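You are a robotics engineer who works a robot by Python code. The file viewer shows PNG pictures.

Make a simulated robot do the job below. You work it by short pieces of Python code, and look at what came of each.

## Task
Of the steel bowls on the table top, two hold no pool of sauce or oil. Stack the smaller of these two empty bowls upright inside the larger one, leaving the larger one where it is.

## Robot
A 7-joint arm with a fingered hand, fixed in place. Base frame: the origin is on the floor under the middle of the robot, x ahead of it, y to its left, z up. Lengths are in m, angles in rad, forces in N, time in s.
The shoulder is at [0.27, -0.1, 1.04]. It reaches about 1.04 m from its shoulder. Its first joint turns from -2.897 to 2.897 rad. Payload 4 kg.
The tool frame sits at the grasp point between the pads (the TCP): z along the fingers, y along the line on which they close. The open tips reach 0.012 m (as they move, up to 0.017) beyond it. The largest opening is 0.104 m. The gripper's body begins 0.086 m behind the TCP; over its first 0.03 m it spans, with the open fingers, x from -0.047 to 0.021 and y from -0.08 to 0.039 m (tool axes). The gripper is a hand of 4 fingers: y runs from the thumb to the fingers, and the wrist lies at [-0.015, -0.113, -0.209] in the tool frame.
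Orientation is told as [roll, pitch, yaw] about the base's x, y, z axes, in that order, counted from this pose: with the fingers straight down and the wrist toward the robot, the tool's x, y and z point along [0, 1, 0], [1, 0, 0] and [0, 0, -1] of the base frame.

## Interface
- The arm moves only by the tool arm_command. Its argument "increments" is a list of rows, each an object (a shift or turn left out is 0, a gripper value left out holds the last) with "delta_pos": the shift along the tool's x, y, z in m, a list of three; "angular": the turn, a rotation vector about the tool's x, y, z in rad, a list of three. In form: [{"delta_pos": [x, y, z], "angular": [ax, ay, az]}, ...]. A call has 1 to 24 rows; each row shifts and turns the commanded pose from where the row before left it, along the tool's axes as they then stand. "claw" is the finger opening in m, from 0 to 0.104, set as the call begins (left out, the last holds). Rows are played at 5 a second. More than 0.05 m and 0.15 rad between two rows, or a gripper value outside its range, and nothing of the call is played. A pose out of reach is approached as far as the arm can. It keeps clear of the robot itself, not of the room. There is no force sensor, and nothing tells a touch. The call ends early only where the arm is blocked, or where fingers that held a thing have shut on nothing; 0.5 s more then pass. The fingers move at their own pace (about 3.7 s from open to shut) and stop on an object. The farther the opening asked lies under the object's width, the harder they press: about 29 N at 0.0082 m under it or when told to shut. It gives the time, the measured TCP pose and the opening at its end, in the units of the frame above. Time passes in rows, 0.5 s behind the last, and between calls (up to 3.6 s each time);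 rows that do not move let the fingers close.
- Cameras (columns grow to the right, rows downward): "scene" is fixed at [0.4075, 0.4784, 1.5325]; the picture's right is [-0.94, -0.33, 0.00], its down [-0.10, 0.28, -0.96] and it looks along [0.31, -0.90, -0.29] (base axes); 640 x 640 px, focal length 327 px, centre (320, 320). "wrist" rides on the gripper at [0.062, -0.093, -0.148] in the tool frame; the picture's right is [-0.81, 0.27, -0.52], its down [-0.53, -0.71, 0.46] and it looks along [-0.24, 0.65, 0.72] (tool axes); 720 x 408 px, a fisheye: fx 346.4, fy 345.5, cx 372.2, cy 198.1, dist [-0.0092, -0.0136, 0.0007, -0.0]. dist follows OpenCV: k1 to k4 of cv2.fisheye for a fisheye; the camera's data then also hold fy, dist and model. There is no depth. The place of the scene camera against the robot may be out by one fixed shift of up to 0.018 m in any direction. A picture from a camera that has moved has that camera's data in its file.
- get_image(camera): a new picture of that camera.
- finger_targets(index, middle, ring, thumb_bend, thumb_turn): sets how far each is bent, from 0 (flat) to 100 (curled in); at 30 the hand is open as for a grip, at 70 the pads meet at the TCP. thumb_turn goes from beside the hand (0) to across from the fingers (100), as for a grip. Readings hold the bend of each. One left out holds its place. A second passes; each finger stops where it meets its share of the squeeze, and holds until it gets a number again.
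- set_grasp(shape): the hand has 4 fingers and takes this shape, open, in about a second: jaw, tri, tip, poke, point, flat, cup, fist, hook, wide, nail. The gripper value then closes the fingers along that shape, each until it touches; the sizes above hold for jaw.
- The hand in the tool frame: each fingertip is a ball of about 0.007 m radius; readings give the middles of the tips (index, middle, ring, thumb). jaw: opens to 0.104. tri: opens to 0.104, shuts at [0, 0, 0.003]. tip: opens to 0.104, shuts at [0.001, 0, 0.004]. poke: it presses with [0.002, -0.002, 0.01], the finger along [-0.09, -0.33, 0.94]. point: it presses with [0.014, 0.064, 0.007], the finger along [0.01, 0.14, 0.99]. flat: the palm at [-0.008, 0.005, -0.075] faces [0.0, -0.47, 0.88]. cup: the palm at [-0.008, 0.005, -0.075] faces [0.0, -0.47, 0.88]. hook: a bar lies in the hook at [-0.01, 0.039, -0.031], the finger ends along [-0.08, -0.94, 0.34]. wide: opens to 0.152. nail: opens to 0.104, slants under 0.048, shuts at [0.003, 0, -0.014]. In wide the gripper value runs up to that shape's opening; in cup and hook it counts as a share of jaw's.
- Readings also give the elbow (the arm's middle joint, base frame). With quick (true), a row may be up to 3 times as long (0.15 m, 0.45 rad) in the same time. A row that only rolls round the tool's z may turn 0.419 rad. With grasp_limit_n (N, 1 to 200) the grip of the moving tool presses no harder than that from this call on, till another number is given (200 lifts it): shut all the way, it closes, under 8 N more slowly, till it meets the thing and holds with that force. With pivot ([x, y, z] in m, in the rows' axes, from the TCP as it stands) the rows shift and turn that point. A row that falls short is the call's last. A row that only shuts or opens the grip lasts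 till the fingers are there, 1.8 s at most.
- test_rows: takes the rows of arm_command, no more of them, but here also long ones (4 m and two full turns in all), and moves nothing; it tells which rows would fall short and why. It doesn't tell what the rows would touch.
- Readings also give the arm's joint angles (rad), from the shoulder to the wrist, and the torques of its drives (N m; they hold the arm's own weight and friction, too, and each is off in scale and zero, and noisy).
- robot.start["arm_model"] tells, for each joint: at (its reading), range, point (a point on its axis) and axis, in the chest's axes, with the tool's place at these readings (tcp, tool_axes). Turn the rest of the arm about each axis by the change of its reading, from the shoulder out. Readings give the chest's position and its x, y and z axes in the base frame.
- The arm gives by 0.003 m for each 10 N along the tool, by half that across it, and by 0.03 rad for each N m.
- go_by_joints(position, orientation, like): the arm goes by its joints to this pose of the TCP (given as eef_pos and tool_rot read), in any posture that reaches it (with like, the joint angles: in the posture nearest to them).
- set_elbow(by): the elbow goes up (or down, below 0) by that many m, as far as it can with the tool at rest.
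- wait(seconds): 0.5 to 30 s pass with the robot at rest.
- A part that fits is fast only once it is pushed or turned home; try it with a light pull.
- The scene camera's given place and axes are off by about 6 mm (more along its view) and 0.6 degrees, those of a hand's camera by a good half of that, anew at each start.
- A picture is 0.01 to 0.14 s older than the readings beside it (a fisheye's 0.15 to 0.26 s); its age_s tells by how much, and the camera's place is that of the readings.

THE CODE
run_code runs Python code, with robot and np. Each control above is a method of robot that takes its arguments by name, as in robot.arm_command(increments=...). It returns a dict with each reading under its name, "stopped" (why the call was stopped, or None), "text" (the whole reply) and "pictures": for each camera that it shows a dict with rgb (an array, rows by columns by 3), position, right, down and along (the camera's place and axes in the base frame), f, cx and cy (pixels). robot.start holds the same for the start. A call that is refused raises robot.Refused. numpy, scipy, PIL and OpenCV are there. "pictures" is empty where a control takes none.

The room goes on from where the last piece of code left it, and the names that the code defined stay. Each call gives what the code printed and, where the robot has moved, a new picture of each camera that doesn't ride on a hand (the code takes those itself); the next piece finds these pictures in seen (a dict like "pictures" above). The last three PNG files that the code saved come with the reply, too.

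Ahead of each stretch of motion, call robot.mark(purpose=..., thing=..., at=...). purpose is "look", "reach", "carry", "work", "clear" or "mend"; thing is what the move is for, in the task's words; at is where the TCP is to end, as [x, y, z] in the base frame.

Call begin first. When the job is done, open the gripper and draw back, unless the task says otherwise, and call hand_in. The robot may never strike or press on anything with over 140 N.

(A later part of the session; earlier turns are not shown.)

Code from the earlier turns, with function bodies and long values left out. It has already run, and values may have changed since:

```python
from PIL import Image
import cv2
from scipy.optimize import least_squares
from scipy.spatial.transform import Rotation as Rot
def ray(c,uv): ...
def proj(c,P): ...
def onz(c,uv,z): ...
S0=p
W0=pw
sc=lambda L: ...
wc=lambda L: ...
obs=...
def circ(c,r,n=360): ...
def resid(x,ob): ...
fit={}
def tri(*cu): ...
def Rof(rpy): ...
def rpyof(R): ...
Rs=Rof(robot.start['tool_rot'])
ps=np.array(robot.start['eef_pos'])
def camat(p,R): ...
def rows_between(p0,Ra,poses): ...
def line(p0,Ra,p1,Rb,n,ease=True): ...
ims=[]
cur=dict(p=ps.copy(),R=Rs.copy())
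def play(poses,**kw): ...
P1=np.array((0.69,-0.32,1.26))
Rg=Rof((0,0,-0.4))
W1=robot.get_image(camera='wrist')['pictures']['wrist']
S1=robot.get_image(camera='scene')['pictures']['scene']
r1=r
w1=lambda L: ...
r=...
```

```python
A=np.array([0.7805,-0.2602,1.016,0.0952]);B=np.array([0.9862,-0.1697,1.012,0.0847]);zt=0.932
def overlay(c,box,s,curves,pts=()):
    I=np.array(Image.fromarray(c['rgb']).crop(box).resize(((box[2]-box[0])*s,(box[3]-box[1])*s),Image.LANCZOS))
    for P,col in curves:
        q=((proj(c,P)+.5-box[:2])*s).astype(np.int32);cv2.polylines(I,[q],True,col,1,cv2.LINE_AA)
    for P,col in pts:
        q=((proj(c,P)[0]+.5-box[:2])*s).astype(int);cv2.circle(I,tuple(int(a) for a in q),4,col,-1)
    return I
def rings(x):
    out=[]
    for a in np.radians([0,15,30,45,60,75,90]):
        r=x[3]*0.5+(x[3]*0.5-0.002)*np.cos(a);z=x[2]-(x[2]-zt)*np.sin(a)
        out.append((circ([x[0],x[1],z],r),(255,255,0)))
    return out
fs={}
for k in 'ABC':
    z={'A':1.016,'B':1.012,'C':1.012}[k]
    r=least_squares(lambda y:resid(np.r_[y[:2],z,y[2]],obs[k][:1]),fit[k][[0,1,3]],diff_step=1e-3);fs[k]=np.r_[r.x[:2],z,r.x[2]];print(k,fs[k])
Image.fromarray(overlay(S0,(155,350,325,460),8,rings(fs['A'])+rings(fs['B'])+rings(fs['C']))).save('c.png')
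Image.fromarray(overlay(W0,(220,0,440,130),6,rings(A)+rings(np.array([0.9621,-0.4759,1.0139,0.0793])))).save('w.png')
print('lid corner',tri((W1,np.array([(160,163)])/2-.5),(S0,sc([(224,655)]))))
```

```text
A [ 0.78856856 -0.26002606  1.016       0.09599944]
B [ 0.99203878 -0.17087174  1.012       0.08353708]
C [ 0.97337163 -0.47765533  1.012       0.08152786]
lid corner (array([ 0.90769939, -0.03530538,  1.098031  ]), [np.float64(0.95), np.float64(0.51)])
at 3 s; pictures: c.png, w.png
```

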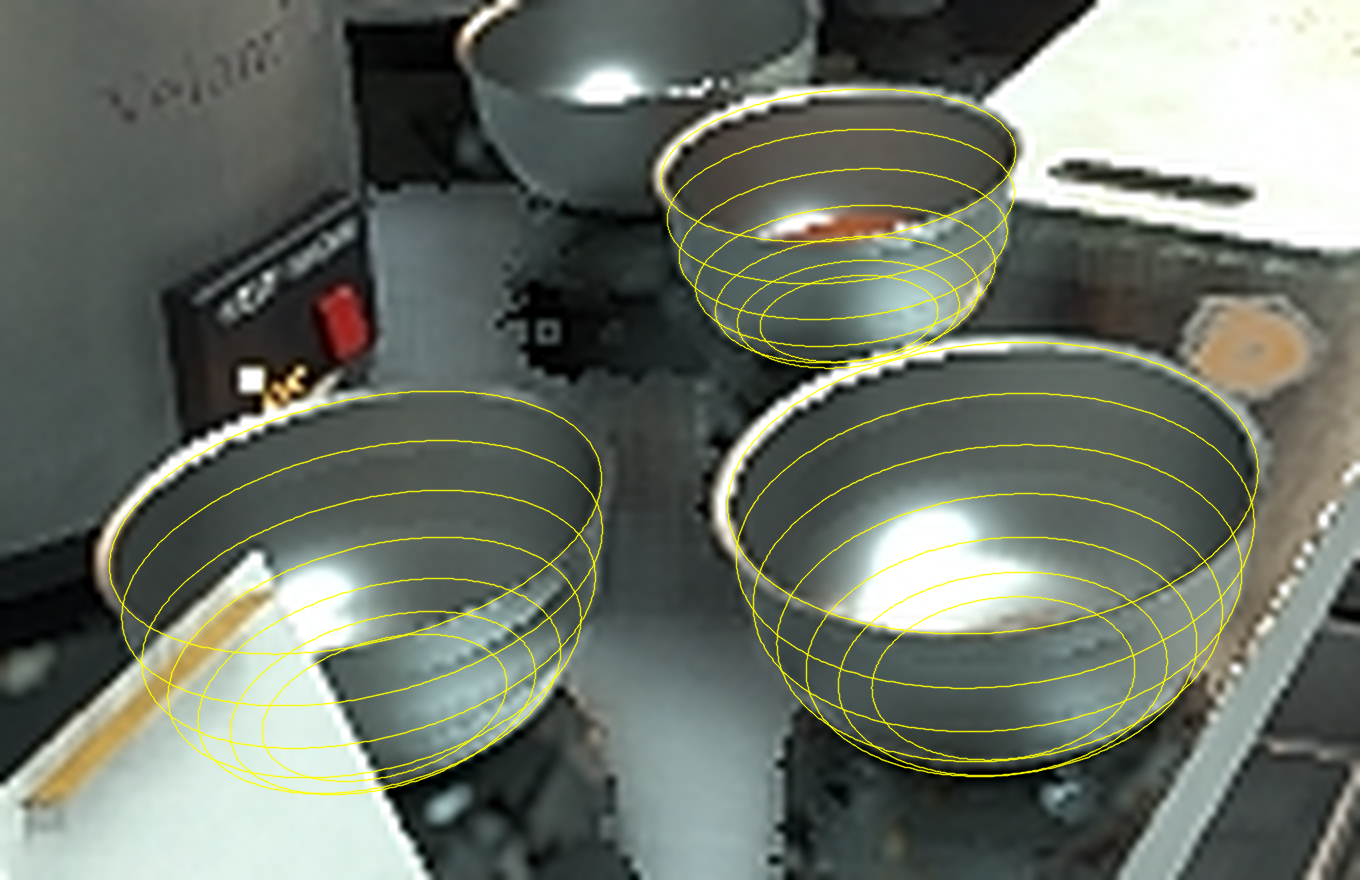

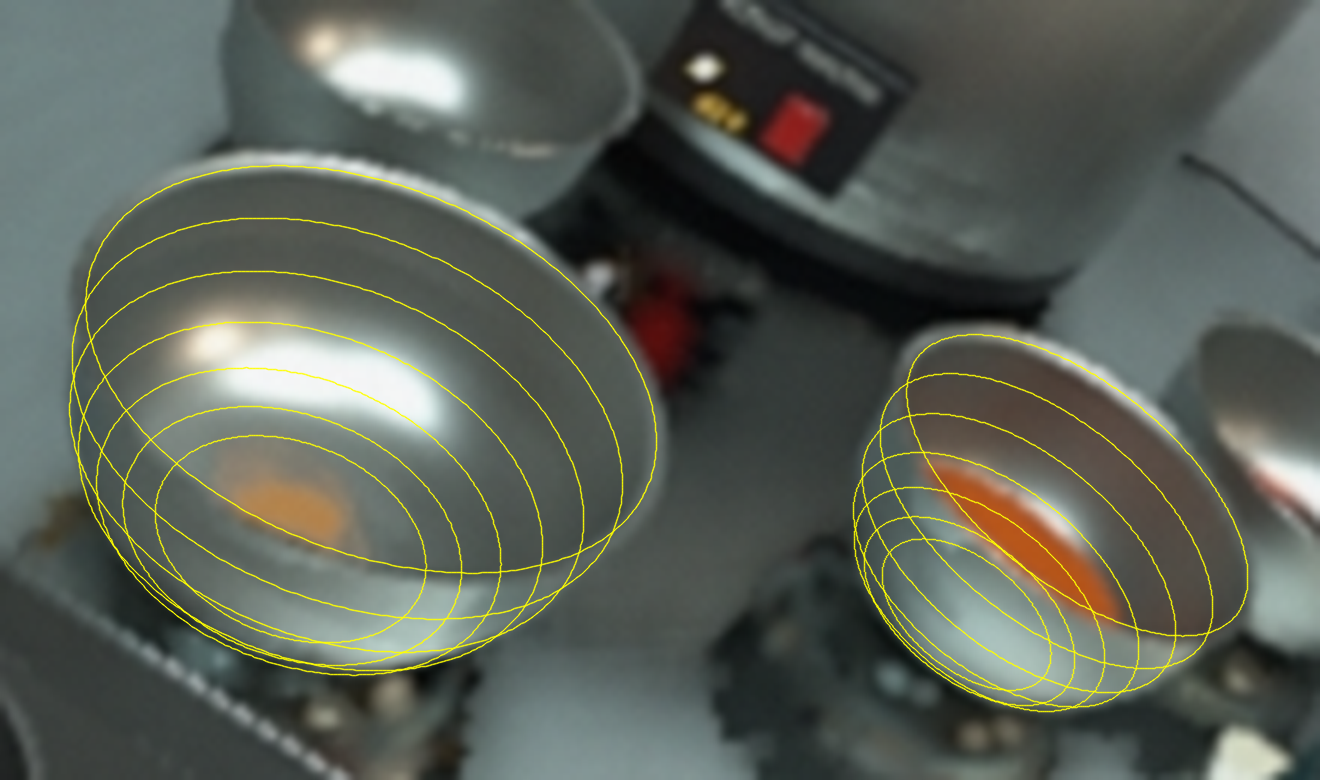

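```python
yaw=-0.4;u=np.array([np.cos(yaw),np.sin(yaw),0]);v=np.array([-np.sin(yaw),np.cos(yaw),0]);ez=np.array([0,0,1.])
Rg=Rof((0,-0.26,yaw));print(Rg.round(2))
G=B[:3]-u*(B[3]-0.003)+v*0.005-ez*0.016-Rg[:,2]*0.003
print(G)
def bez(ctrl,Ra,Rb,n,rfrac=1.0,e=0.5):
    ctrl=np.array(ctrl,float);T=np.linspace(0,1,400)
    from math import comb
    m=len(ctrl)-1
    C=sum(comb(m,i)*(T**i*(1-T)**(m-i))[:,None]*ctrl[i] for i in range(m+1))
    L=np.r_[0,np.cumsum(np.linalg.norm(np.diff(C,axis=0),axis=1))];L/=L[-1]
    rv=Rot.from_matrix(Ra.T@Rb).as_rotvec();out=[]
    for i in range(1,n+1):
        s=i/n;s=(1-e)*s+e*(3*s*s-2*s**3)
        out.append((np.array([np.interp(s,L,C[:,j]) for j in range(3)]),Ra@Rot.from_rotvec(rv*min(1,s/rfrac)).as_matrix()))
    return out
P2=G+ez*0.05-u*0.005
poses=bez([cur['p'],P2+ez*0.09-u*0.01,P2],cur['R'],Rg,10)
print(robot.test_rows(increments=rows_between(cur['p'],cur['R'],poses))['text'])
robot.mark(purpose='reach',thing='smaller empty steel bowl',at=P2.tolist())
r2=play(poses)
W2=robot.get_image(camera='wrist')['pictures']['wrist']
Image.fromarray(overlay(W2,(0,0,720,408),2,[(circ(B[:3],B[3]),(255,255,0))],[(G,(255,0,0))])).save('w.png')
```

```text
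[[ 0.39  0.89  0.24]
 [ 0.92 -0.38 -0.1 ]
 [-0.    0.26 -0.97]]
[ 0.91218605 -0.13297888  0.99889917]
every row is in reach
fingertips at the last pose, as now bent (base frame): [[0.938, -0.137, 1.056], [0.931, -0.152, 1.057], [0.925, -0.167, 1.06], [0.878, -0.118, 1.04]]
clock: 6.2
eef_pos: [0.9058, -0.1287, 1.0517]
tool_rot: [0.001, -0.261, -0.401]
grip_width: 0.0496
shape: jaw
bend: [51.0, 51.0, 51.0, 50.0, 100.0]
fingertips: [[0.006, 0.0315, 0.004], [-0.0108, 0.032, 0.0028], [-0.0264, 0.0329, 0.0001], [-0.0009, -0.0309, 0.003]]
joint angles: [0.618, 0.394, 0.817, 1.962, -1.642, 0.614, 1.775]
joint torques: [1.07, -17.47, 2.81, -8.16, -0.49, 0.23, -0.07]
elbow: [0.4387, -0.1831, 1.4195]
joints allow a turn about the tool's z of: [3.142, -0.524]
chest position: [0.2717, -0.0018, 1.0391]
chest axes: [[1.0, 0.0, -0.0017], [0.0, 1.0, 0.001], [0.0017, -0.001, 1.0]]
at 6 s; pictures: scene, w.png
```

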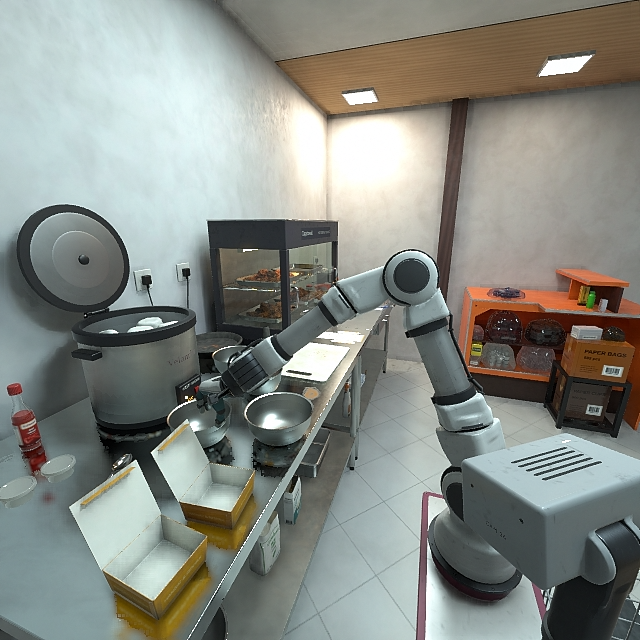

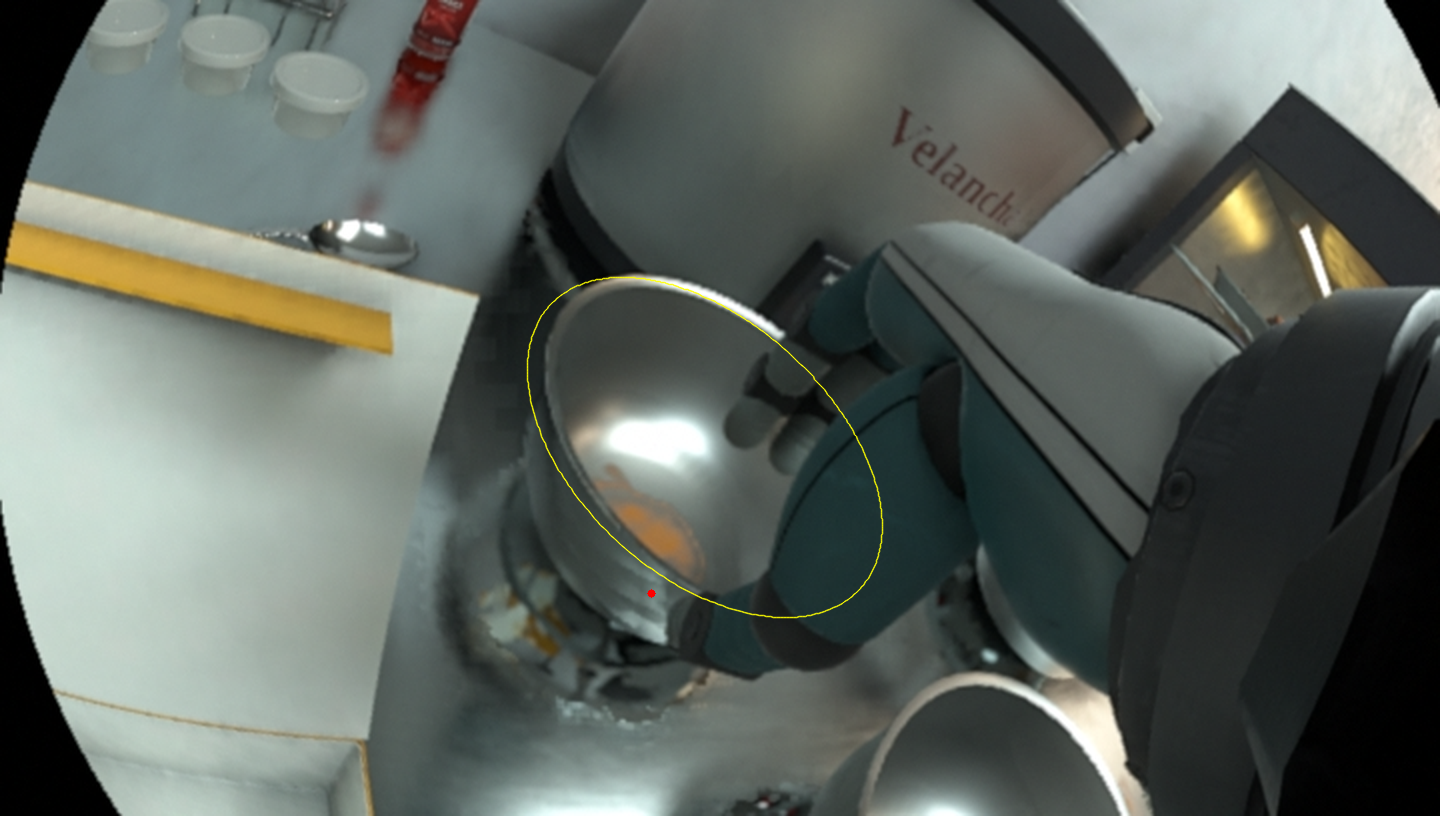

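```python
g=robot.get_image(camera='wrist');W2=g['pictures']['wrist'];S2=robot.get_image(camera='scene')['pictures']['scene']
print(g['text'])
Image.fromarray(overlay(W2,(240,120,460,340),5,[],[(np.array(r2['eef_pos'])+Rof(r2['tool_rot'])@np.array(t),(255,0,0)) for t in r2['fingertips']])).save('w.png')
Image.fromarray(overlay(W2,(400,308,600,408),5,[(circ(A[:3],A[3]),(255,255,0))])).save('w2.png')
Image.fromarray(overlay(S2,(155,330,325,460),7,[],[(np.array(r2['eef_pos'])+Rof(r2['tool_rot'])@np.array(t),(255,0,0)) for t in r2['fingertips']])).save('c.png')
```

```text
taken
at 6 s; pictures: w.png, w2.png, c.png
```

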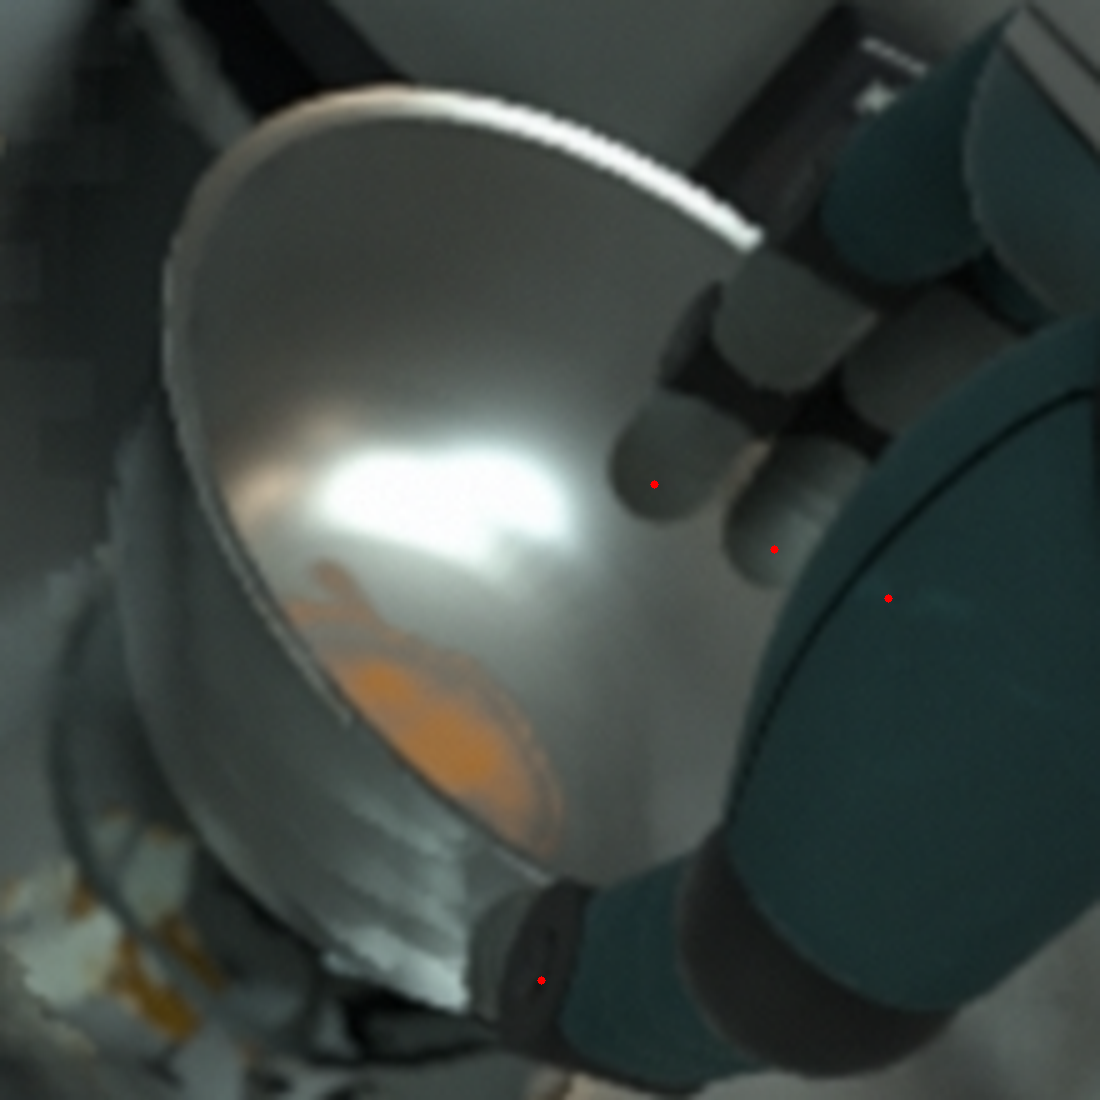

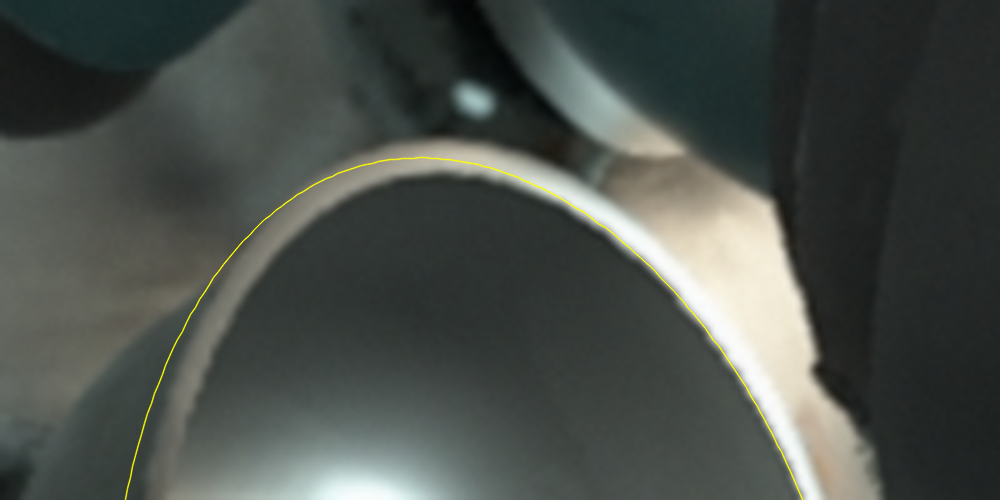

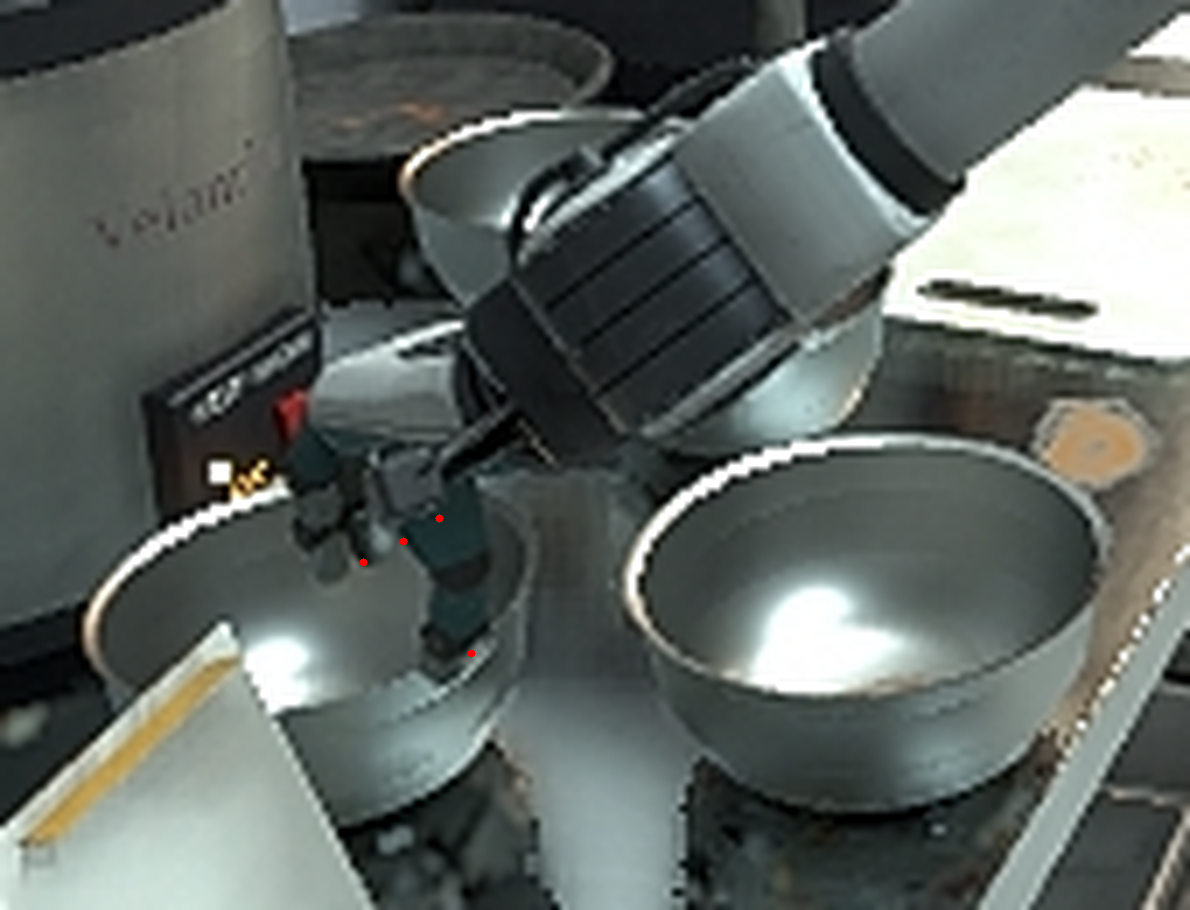

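```python
cr=lambda L,o,s:np.array(L,float)/s+o-0.5
obs['B'].append((W2,cr([(740,232),(660,182),(560,133),(460,104),(380,98),(300,118),(230,168),(185,245),(174,330),(190,440),(230,540),(290,640),(350,715),(440,800),(530,865)],[240,120],5)))
obs['A'].append((W2,cr([(168,470),(190,380),(230,285),(290,212),(370,167),(450,158),(540,182),(630,240),(720,340),(790,455)],[400,308],5)))
def pose(r): return np.array(r['eef_pos']),Rof(r['tool_rot'])
def tip(r,i): p,R=pose(r);return p+R@np.array(r['fingertips'][i])
tipobs=[(S0,tip(robot.start,3),cr([(745,812)],[400,260],12)),(S0,tip(robot.start,0),cr([(205,778)],[400,260],12)),
(S1,tip(r1,0),cr([(225,937)],[280,220],9)),(S1,tip(r1,3),cr([(392,970)],[280,220],9)),(S1,tip(r1,1),cr([(260,925)],[280,220],9)),
(S2,tip(r2,0),cr([(331,565)],[155,330],7)),(S2,tip(r2,3),cr([(440,657)],[155,330],7)),
(W2,tip(r2,0),cr([(663,467)],[240,120],5)),(W2,tip(r2,1),cr([(778,533)],[240,120],5))]
ptobs=[[(W1,w1([(575,163)])),(W0,wc([(713,108)])),(S0,sc([(287,482)]))],
[(W1,w1([(497,133)])),(W0,wc([(637,56)])),(S0,sc([(219,525)]))],
[(W1,cr([(160,163)],[0,0],2)),(S0,sc([(224,655)])),(W2,cr([(479,296)],[0,0],2))]]
def corr(c,x):
    o=x[:6] if c.get('model')=='fisheye' else x[6:12]
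    M=np.stack([c['right'],c['down'],c['along']],1)
    d=dict(c);d['position']=c['position']+M@o[:3];M2=M@Rot.from_rotvec(o[3:]).as_matrix()
    d['right'],d['down'],d['along']=M2.T;return d
def cdist(c,C3,uv):
    Q=proj(c,C3);i=np.linalg.norm(uv[:,None]-Q[None],axis=2).argmin(1)
    t=Q[(i+1)%len(Q)]-Q[i-1];t/=np.linalg.norm(t,axis=1,keepdims=True);d=uv-Q[i]
    return t[:,0]*d[:,1]-t[:,1]*d[:,0]
def F(x):
    out=[x[:3]/0.0025,x[3:6]/0.005,x[6:9]/0.01,x[9:12]/0.008]
    for j,k in enumerate('ABCD'):
        b=x[12+4*j:16+4*j]
        for c,uv in obs[k]: out.append(cdist(corr(c,x),circ(b[:3],b[3],720),uv)/0.8)
    for c,P,uv in tipobs: out.append((proj(corr(c,x),P)-uv).ravel()/0.8)
    for j,o in enumerate(ptobs):
        for c,uv in o: out.append((proj(corr(c,x),x[28+3*j:31+3*j])-uv).ravel()/0.6)
    return np.concatenate(out)
x0=np.r_[np.zeros(12),np.concatenate([fit[k] for k in 'ABCD']),np.concatenate([tri(*o)[0] for o in ptobs])]
s=least_squares(F,x0,x_scale=0.01);X=s.x
print(X[:12].round(4));print(X[12:28].reshape(4,4).round(4));print(X[28:].reshape(-1,3).round(4));print(np.sqrt((s.fun**2).mean()))
print(np.sqrt(np.diag(np.linalg.inv(s.jac.T@s.jac)))[12:20].round(4))
for c,P,uv in tipobs: print((proj(corr(c,X),P)-uv).round(1))
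print('stain',tri((corr(W1,X),w1([(843,765)])),(corr(W0,X),wc([(795,780)])),(corr(S0,X),sc([(968,502)]))))
print('B smear',tri((corr(W1,X),w1([(287,274)])),(corr(W2,X),cr([(326,572)],[240,120],5))))
print('A smear',tri((corr(W1,X),w1([(382,700)])),(corr(W0,X),wc([(290,428)]))))
```

```text
[-0.0029  0.002  -0.0005 -0.0003  0.0105 -0.0027  0.0053  0.0064  0.001
  0.0056  0.0076  0.0077]
[[ 0.7781 -0.263   1.0165  0.0948]
 [ 0.9785 -0.1743  1.0167  0.0836]
 [ 0.958  -0.4787  1.0169  0.0797]
 [ 1.1319 -0.5884  1.0159  0.0885]]
[[ 1.0923 -0.3038  1.0026]
 [ 1.0968 -0.2542  1.0024]
 [ 0.9006 -0.0405  1.0991]]
0.6059636700442327
[0.001  0.0009 0.0011 0.0002 0.0012 0.0011 0.0011 0.0003]
[[ 0.1 -0.2]]
[[0.2 0.2]]
[[-0.   0.4]]
[[0.  0.4]]
[[ 0.1 -0. ]]
[[0.2 0.4]]
[[0.2 0.1]]
[[-0.5 -0. ]]
[[ 0.2 -0.2]]
stain (array([ 0.77601618, -0.50651046,  0.93714792]), [np.float64(2.99), np.float64(0.44), np.float64(1.18)])
B smear (array([ 1.01039498, -0.1586526 ,  0.93644491]), [np.float64(0.51), np.float64(0.89)])
A smear (array([ 0.78033101, -0.25911181,  0.93758936]), [np.float64(0.65), np.float64(0.48)])
at 6 s; pictures: none, as the robot has not moved
```

```python
A=X[12:16].copy();B=X[16:20].copy()
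cur['p']=np.array(r2['eef_pos'])
G=B[:3]-u*(B[3]-0.002)+v*0.005-ez*0.016-Rg[:,2]*0.003;print(G)
d=np.r_[A[:2]-B[:2],0]
for pit in(-0.26,-0.5):
    Rp=Rof((0,pit,yaw))
    print(robot.test_rows(increments=rows_between(cur['p'],cur['R'],[(G,Rg),(G+ez*0.12,Rp),(G+d+ez*0.12,Rp),(G+d+ez*0.015,Rp),(G+d+ez*0.15-u*0.03,Rg)]))['text'])
```

```text
[ 0.90460268 -0.1376123   1.00355577]
every row is in reach
fingertips at the last pose, as now bent (base frame): [[0.708, -0.222, 1.157], [0.701, -0.238, 1.158], [0.695, -0.253, 1.162], [0.649, -0.204, 1.142]]
would fall short: row 4, 5 (row 4: joint 4 at its end (1 is at the shoulder); short by 0.071 m and 0.0 rad; another posture of the arm reaches the last pose)
fingertips at the last pose, as now bent (base frame): [[0.708, -0.223, 1.158], [0.702, -0.238, 1.159], [0.695, -0.253, 1.162], [0.649, -0.204, 1.142]]
at 6 s; pictures: scene
```

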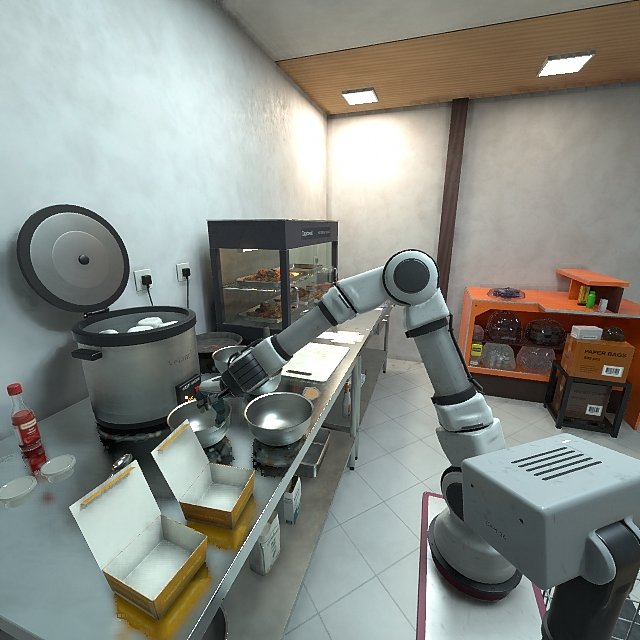

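```python
for pit in(-0.35,-0.5,-0.65):
  for yw in (-1.2,-0.8,-0.4,0,0.3,0.6):
    Rp=Rof((0,pit,yw));uu=np.array([np.cos(yw),np.sin(yw),0]);E=A[:3]-uu*0.08
    print(pit,yw,robot.test_rows(increments=rows_between(cur['p'],cur['R'],[(G,Rg),(G+ez*0.11,Rof((0,pit,yaw))),(E+ez*0.10,Rp),(E,Rp)]))['text'].split('\n')[0])
```

```text
-0.35 -1.2 every row is in reach
-0.35 -0.8 every row is in reach
-0.35 -0.4 would fall short: row 4 (row 4: joint 4, 5 at its end (1 is at the shoulder); short by 0.007 m and 0.0 rad; no clear posture reaches the last pose from here; it does with the tool turned by [0.105, 0.244, 0.0] rad about the base axes)
-0.35 0 every row is in reach
-0.35 0.3 every row is in reach
-0.35 0.6 every row is in reach
-0.5 -1.2 every row is in reach
-0.5 -0.8 every row is in reach
-0.5 -0.4 would fall short: row 4 (row 4: joint 4, 5 at its end (1 is at the shoulder); short by 0.068 m and 0.0 rad; no clear posture reaches the last pose from here; it does with the tool turned by [0.105, 0.244, 0.0] rad about the base axes)
-0.5 0 every row is in reach
-0.5 0.3 every row is in reach
-0.5 0.6 every row is in reach
-0.65 -1.2 every row is in reach
-0.65 -0.8 would fall short: row 4 (row 4: joint 4 at its end (1 is at the shoulder); short by 0.024 m and 0.0 rad; no clear posture reaches the last pose from here; it does with the tool turned by [0.192, 0.175, 0.0] rad about the base axes)
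-0.65 -0.4 would fall short: row 3, 4 (row 3: joint 4, 5, 7 at its end (1 is at the shoulder); short by 0.024 m and 0.017 rad; no clear posture reaches the last pose from here; it does with the tool turned by [0.209, 0.489, 0.0] rad about the base axes)
-0.65 0 would fall short: row 4 (row 4: joint 4, 5 at its end (1 is at the shoulder); short by 0.061 m and 0.0 rad; no clear posture reaches the last pose from here; it does with the tool turned by [0.0, 0.262, 0.0] rad about the base axes)
-0.65 0.3 every row is in reach
-0.65 0.6 every row is in reach
at 6 s; pictures: scene
```

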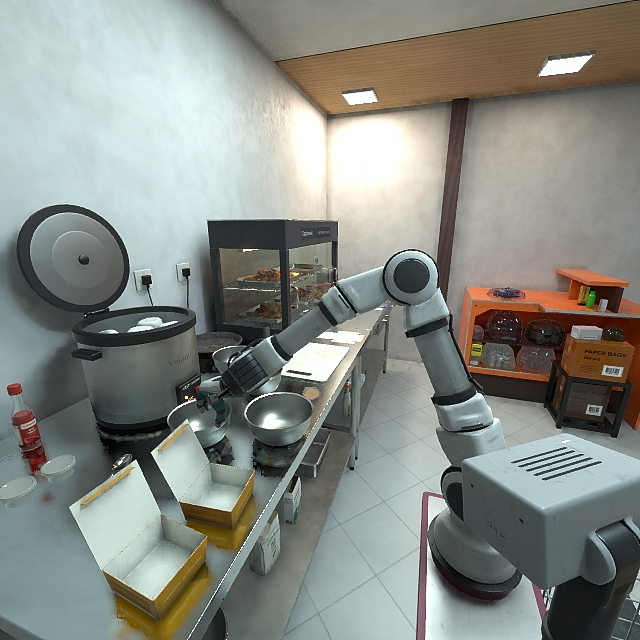

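```python
G=G-ez*0.002
robot.mark(purpose='reach',thing='smaller empty steel bowl',at=G.tolist())
r=play(bez([cur['p'],G+ez*0.025,G],cur['R'],Rg,4),claw=0.036)
r3=play([(G,Rg)],claw=0.0)
W3=robot.get_image(camera='wrist')['pictures']['wrist'];S3=robot.get_image(camera='scene')['pictures']['scene']
Image.fromarray(overlay(corr(W3,X),(200,100,560,380),3,[(circ(B[:3],B[3]),(255,255,0))],[(tip(r3,i),(255,0,0)) for i in range(4)])).save('w.png')
Image.fromarray(overlay(corr(S3,X),(155,330,325,460),7,[(circ(B[:3],B[3]),(255,255,0)),(circ(A[:3],A[3]),(255,255,0))],[(tip(r3,i),(255,0,0)) for i in range(4)])).save('c.png')
```

```text
clock: 7.9
eef_pos: [0.9054, -0.1397, 1.0023]
tool_rot: [0.001, -0.261, -0.401]
grip_width: 0.0326
shape: jaw
bend: [56.0, 56.0, 56.0, 57.0, 100.0]
fingertips: [[0.0051, 0.0244, 0.0043], [-0.0108, 0.0251, 0.0045], [-0.0275, 0.0244, 0.0003], [-0.0004, -0.0243, 0.0028]]
joint angles: [0.599, 0.471, 0.775, 2.018, -1.857, 0.632, 1.969]
joint torques: [0.88, -18.54, 3.29, -7.48, -0.48, 0.48, -0.05]
elbow: [0.4689, -0.1997, 1.403]
joints allow a turn about the tool's z of: [3.142, -6.283]
chest position: [0.2717, -0.0019, 1.039]
chest axes: [[1.0, 0.0, -0.0018], [0.0, 1.0, 0.001], [0.0018, -0.001, 1.0]]
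clock: 9.9
eef_pos: [0.9049, -0.1383, 1.0022]
tool_rot: [0.001, -0.261, -0.401]
grip_width: 0.0
shape: jaw
bend: [70.0, 71.0, 70.0, 69.0, 100.0]
fingertips: [[0.0058, 0.0055, 0.0036], [-0.0105, 0.0039, 0.0028], [-0.0271, 0.0077, -0.0006], [0.0007, -0.0061, 0.0021]]
joint angles: [0.597, 0.471, 0.775, 2.016, -1.855, 0.634, 1.969]
joint torques: [0.67, -18.42, 3.54, -7.67, -0.55, 0.62, -0.03]
elbow: [0.4658, -0.1982, 1.401]
joints allow a turn about the tool's z of: [3.142, -6.283]
chest position: [0.271, -0.0002, 1.0392]
chest axes: [[1.0, 0.0, -0.0018], [0.0, 1.0, 0.001], [0.0018, -0.001, 1.0]]
at 10 s; pictures: scene, w.png, c.png
```

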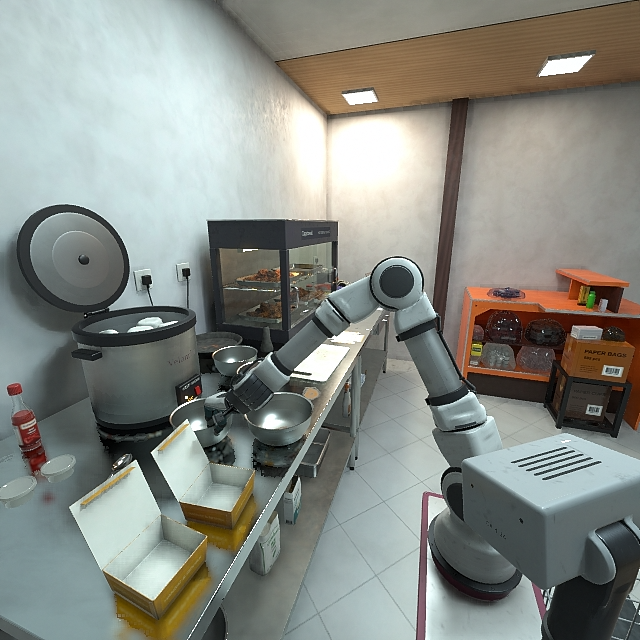

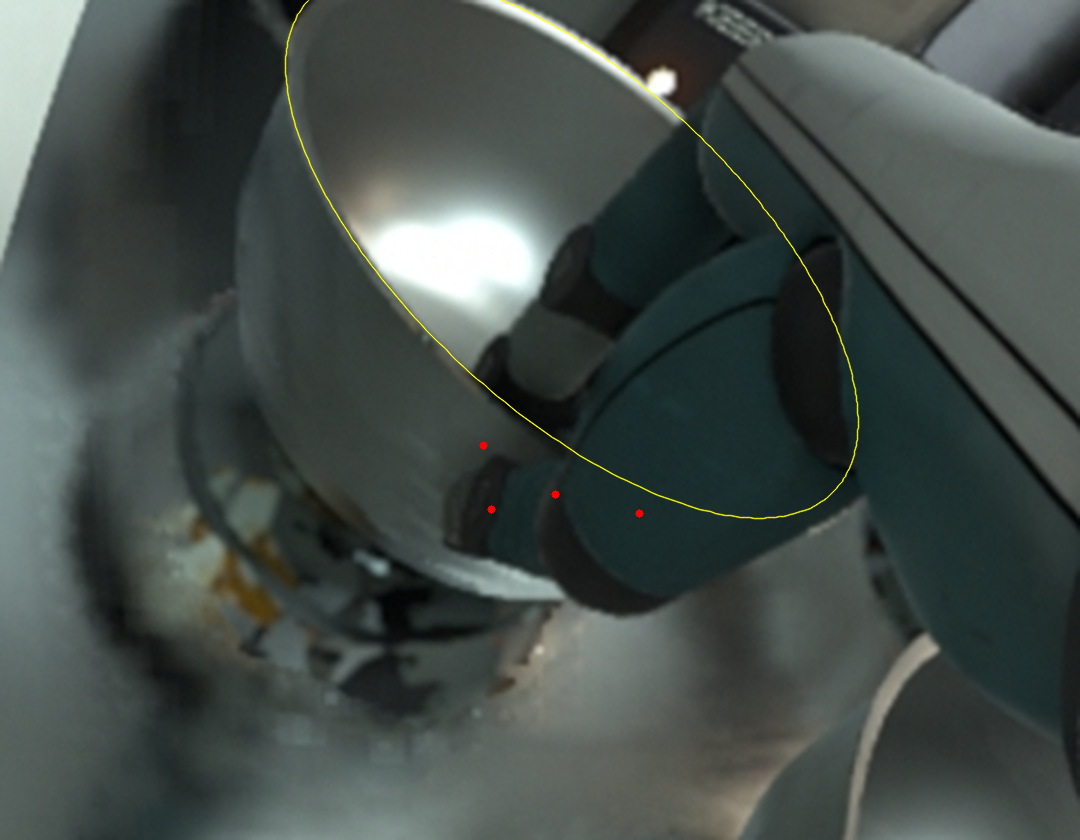

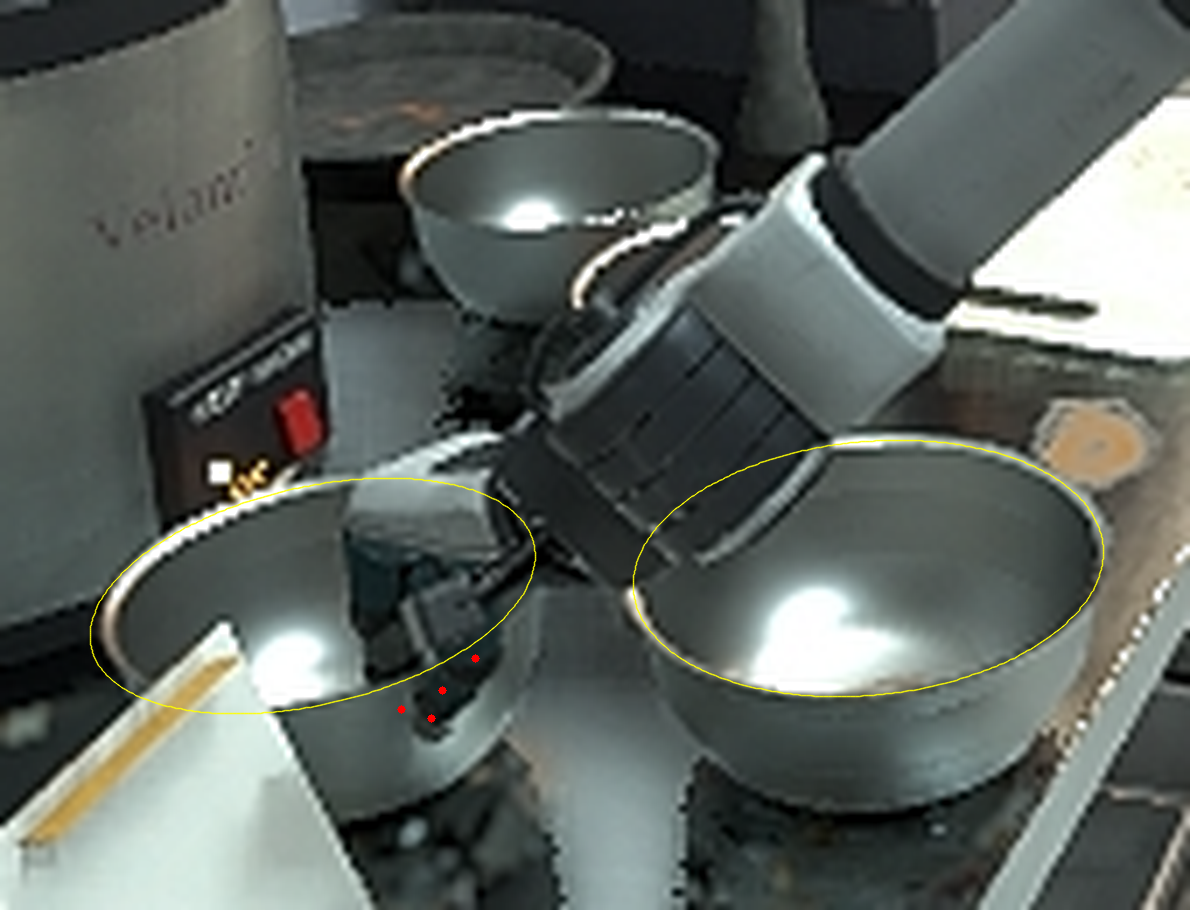

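```python
P4=G+np.array([-0.005,-0.01,0.115])
robot.mark(purpose='carry',thing='smaller empty steel bowl',at=P4.tolist())
r4=play(bez([G,G+ez*0.08,P4],Rg,Rg,7,e=0.9))
W4=robot.get_image(camera='wrist')['pictures']['wrist'];S4=robot.get_image(camera='scene')['pictures']['scene']
Bp=B[:3]+np.array(r4['eef_pos'])-r3['eef_pos']
Image.fromarray(overlay(corr(W4,X),(220,60,580,380),3,[(circ(Bp,B[3]),(255,255,0))],[(tip(r4,i),(255,0,0)) for i in range(4)])).save('w.png')
Image.fromarray(overlay(corr(S4,X),(155,330,325,460),7,[(circ(Bp,B[3]),(255,255,0)),(circ(A[:3],A[3]),(255,255,0))],[(tip(r4,i),(255,0,0)) for i in range(4)])).save('c.png')
```

```text
clock: 11.7
eef_pos: [0.901, -0.1483, 1.1183]
tool_rot: [0.001, -0.256, -0.401]
grip_width: 0.0
shape: jaw
bend: [70.0, 71.0, 70.0, 69.0, 100.0]
fingertips: [[0.0064, 0.0058, 0.0039], [-0.0105, 0.0039, 0.0028], [-0.0267, 0.0087, -0.0009], [0.0007, -0.0061, 0.0021]]
joint angles: [0.712, 0.297, 0.86, 1.885, -1.349, 0.565, 1.463]
joint torques: [0.72, -15.55, 2.6, -9.58, -0.78, 0.05, 0.01]
elbow: [0.4035, -0.1718, 1.4377]
joints allow a turn about the tool's z of: [2.793, -3.665]
chest position: [0.2709, -0.0002, 1.0392]
chest axes: [[1.0, 0.0001, -0.0018], [-0.0001, 1.0, 0.001], [0.0018, -0.001, 1.0]]
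at 12 s; pictures: scene, w.png, c.png
```

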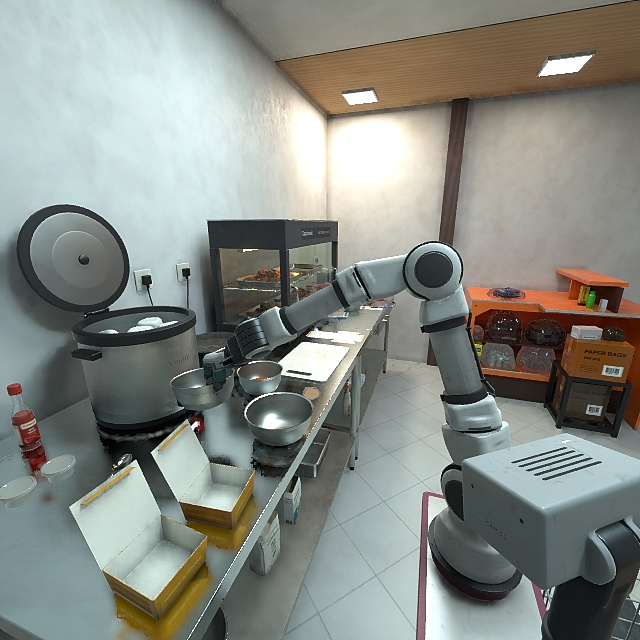

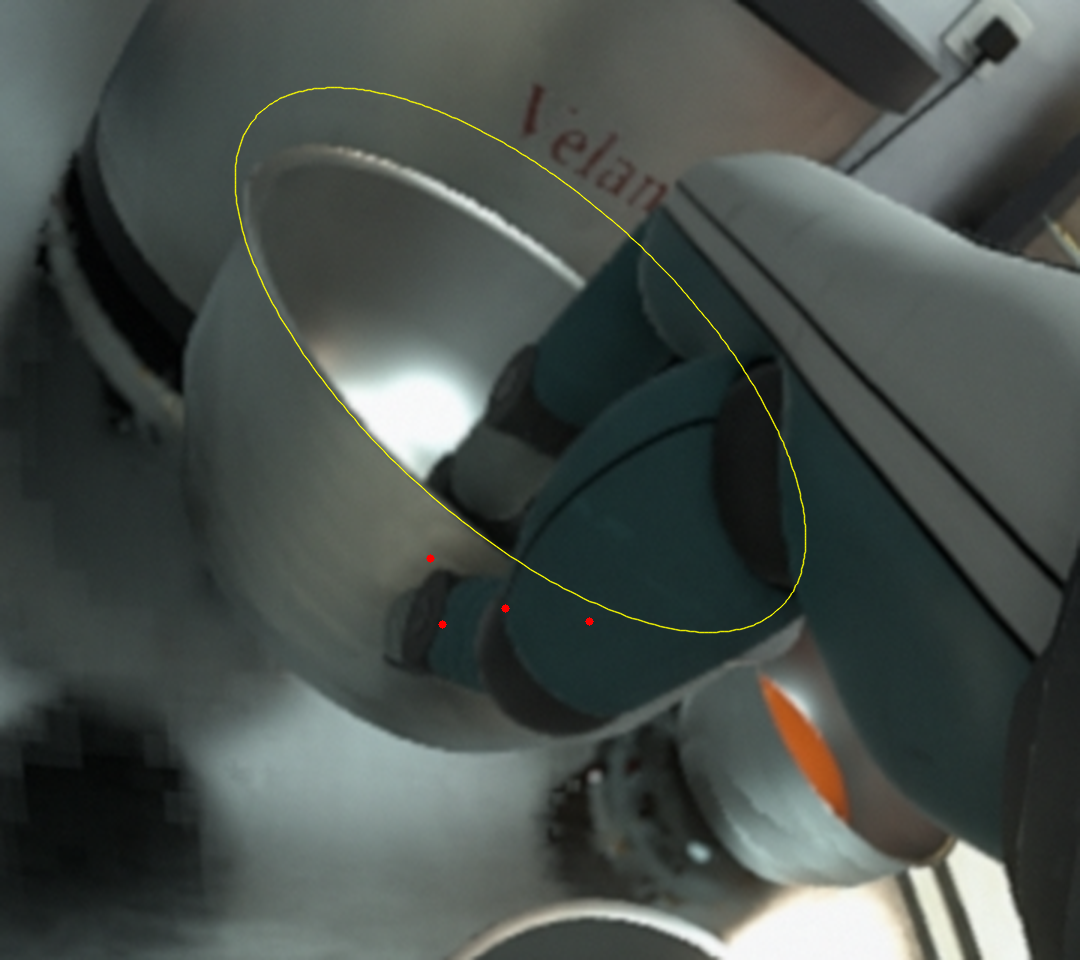

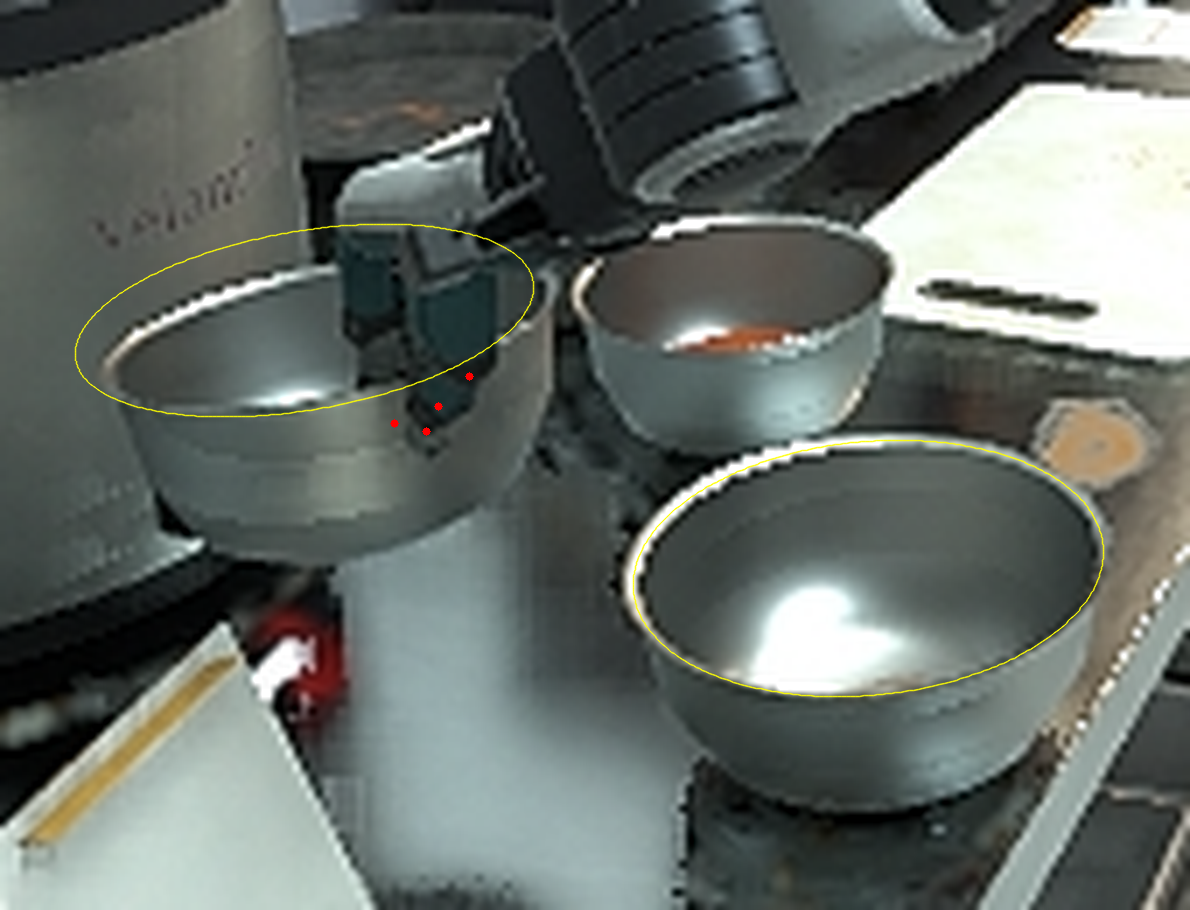

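```python
def circn(c,n,r,N=720):
    n=n/np.linalg.norm(n);a=np.cross([0,1,0],n);a/=np.linalg.norm(a);b=np.cross(n,a)
    t=np.linspace(0,2*np.pi,N,endpoint=False)[:,None]
    return c+r*(np.cos(t)*a+np.sin(t)*b)
def fitB(ob,c0,r=B[3]):
    f=lambda y:np.concatenate([cdist(corr(c,X),circn(y[:3],np.r_[y[3:5],1],r),uv) for c,uv in ob])
    s=least_squares(f,np.r_[c0,0,0],x_scale=0.01);n=np.r_[s.x[3:],1];n/=np.linalg.norm(n)
    print('centre',s.x[:3].round(4),'n',n.round(3),'tilt',np.degrees(np.arccos(n[2])).round(1),'rms',np.sqrt((s.fun**2).mean()).round(2))
    return s.x[:3],n
ob4=[(W4,cr([(575,280),(510,232),(440,190),(370,160),(310,153),(265,172),(248,215),(265,280),(305,350),(360,420),(420,480),(500,543)],[220,60],3)),
(S4,cr([(330,272),(260,284),(190,310),(135,340),(108,372),(130,400),(200,415),(280,411),(350,398),(510,338),(545,305),(545,278)],[155,330],7))]
c4,n4=fitB(ob4,Bp)
p4,R4=pose(r4);cT=R4.T@(c4-p4);nT=R4.T@n4;print(cT,nT,'n.u',n4@u,'n.v',n4@v)
for i in range(4):
    d=tip(r4,i)-c4;print(i,'depth',-(d@n4),'r',np.linalg.norm(d-n4*(d@n4)))
W4b=robot.get_image(camera='wrist')['pictures']['wrist'];S4b=robot.get_image(camera='scene')['pictures']['scene']
def ringsn(c,n,R,H=0.081):
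    return [(circn(c-n*H*np.sin(a),n,R*0.5+(R*0.5)*np.cos(a)),(255,255,0)) for a in np.radians([0,20,40,60,75,90])]
Image.fromarray(overlay(corr(W4b,X),(220,60,580,380),3,ringsn(c4,n4,B[3]))).save('w.png')
Image.fromarray(overlay(corr(S4b,X),(155,330,325,460),7,ringsn(c4,n4,B[3])+ringsn(A[:3],ez,A[3]))).save('c.png')
```

```text
centre [ 0.9698 -0.1908  1.1221] n [ 0.125 -0.054  0.991] tilt 7.8 rms 0.6
[-0.01231726  0.07828897  0.01656596] [-1.78283359e-04  3.82790618e-01 -9.23835110e-01] n.u 0.13638767035768817 n.v -0.0012385064931259954
0 depth 0.016050180410606026 r 0.07421458684681251
1 depth 0.01575825097368189 r 0.07401486688618078
2 depth 0.010499777910288496 r 0.07241755574773026
3 depth 0.018941469345516087 r 0.08450699449832064
at 12 s; pictures: w.png, c.png
```

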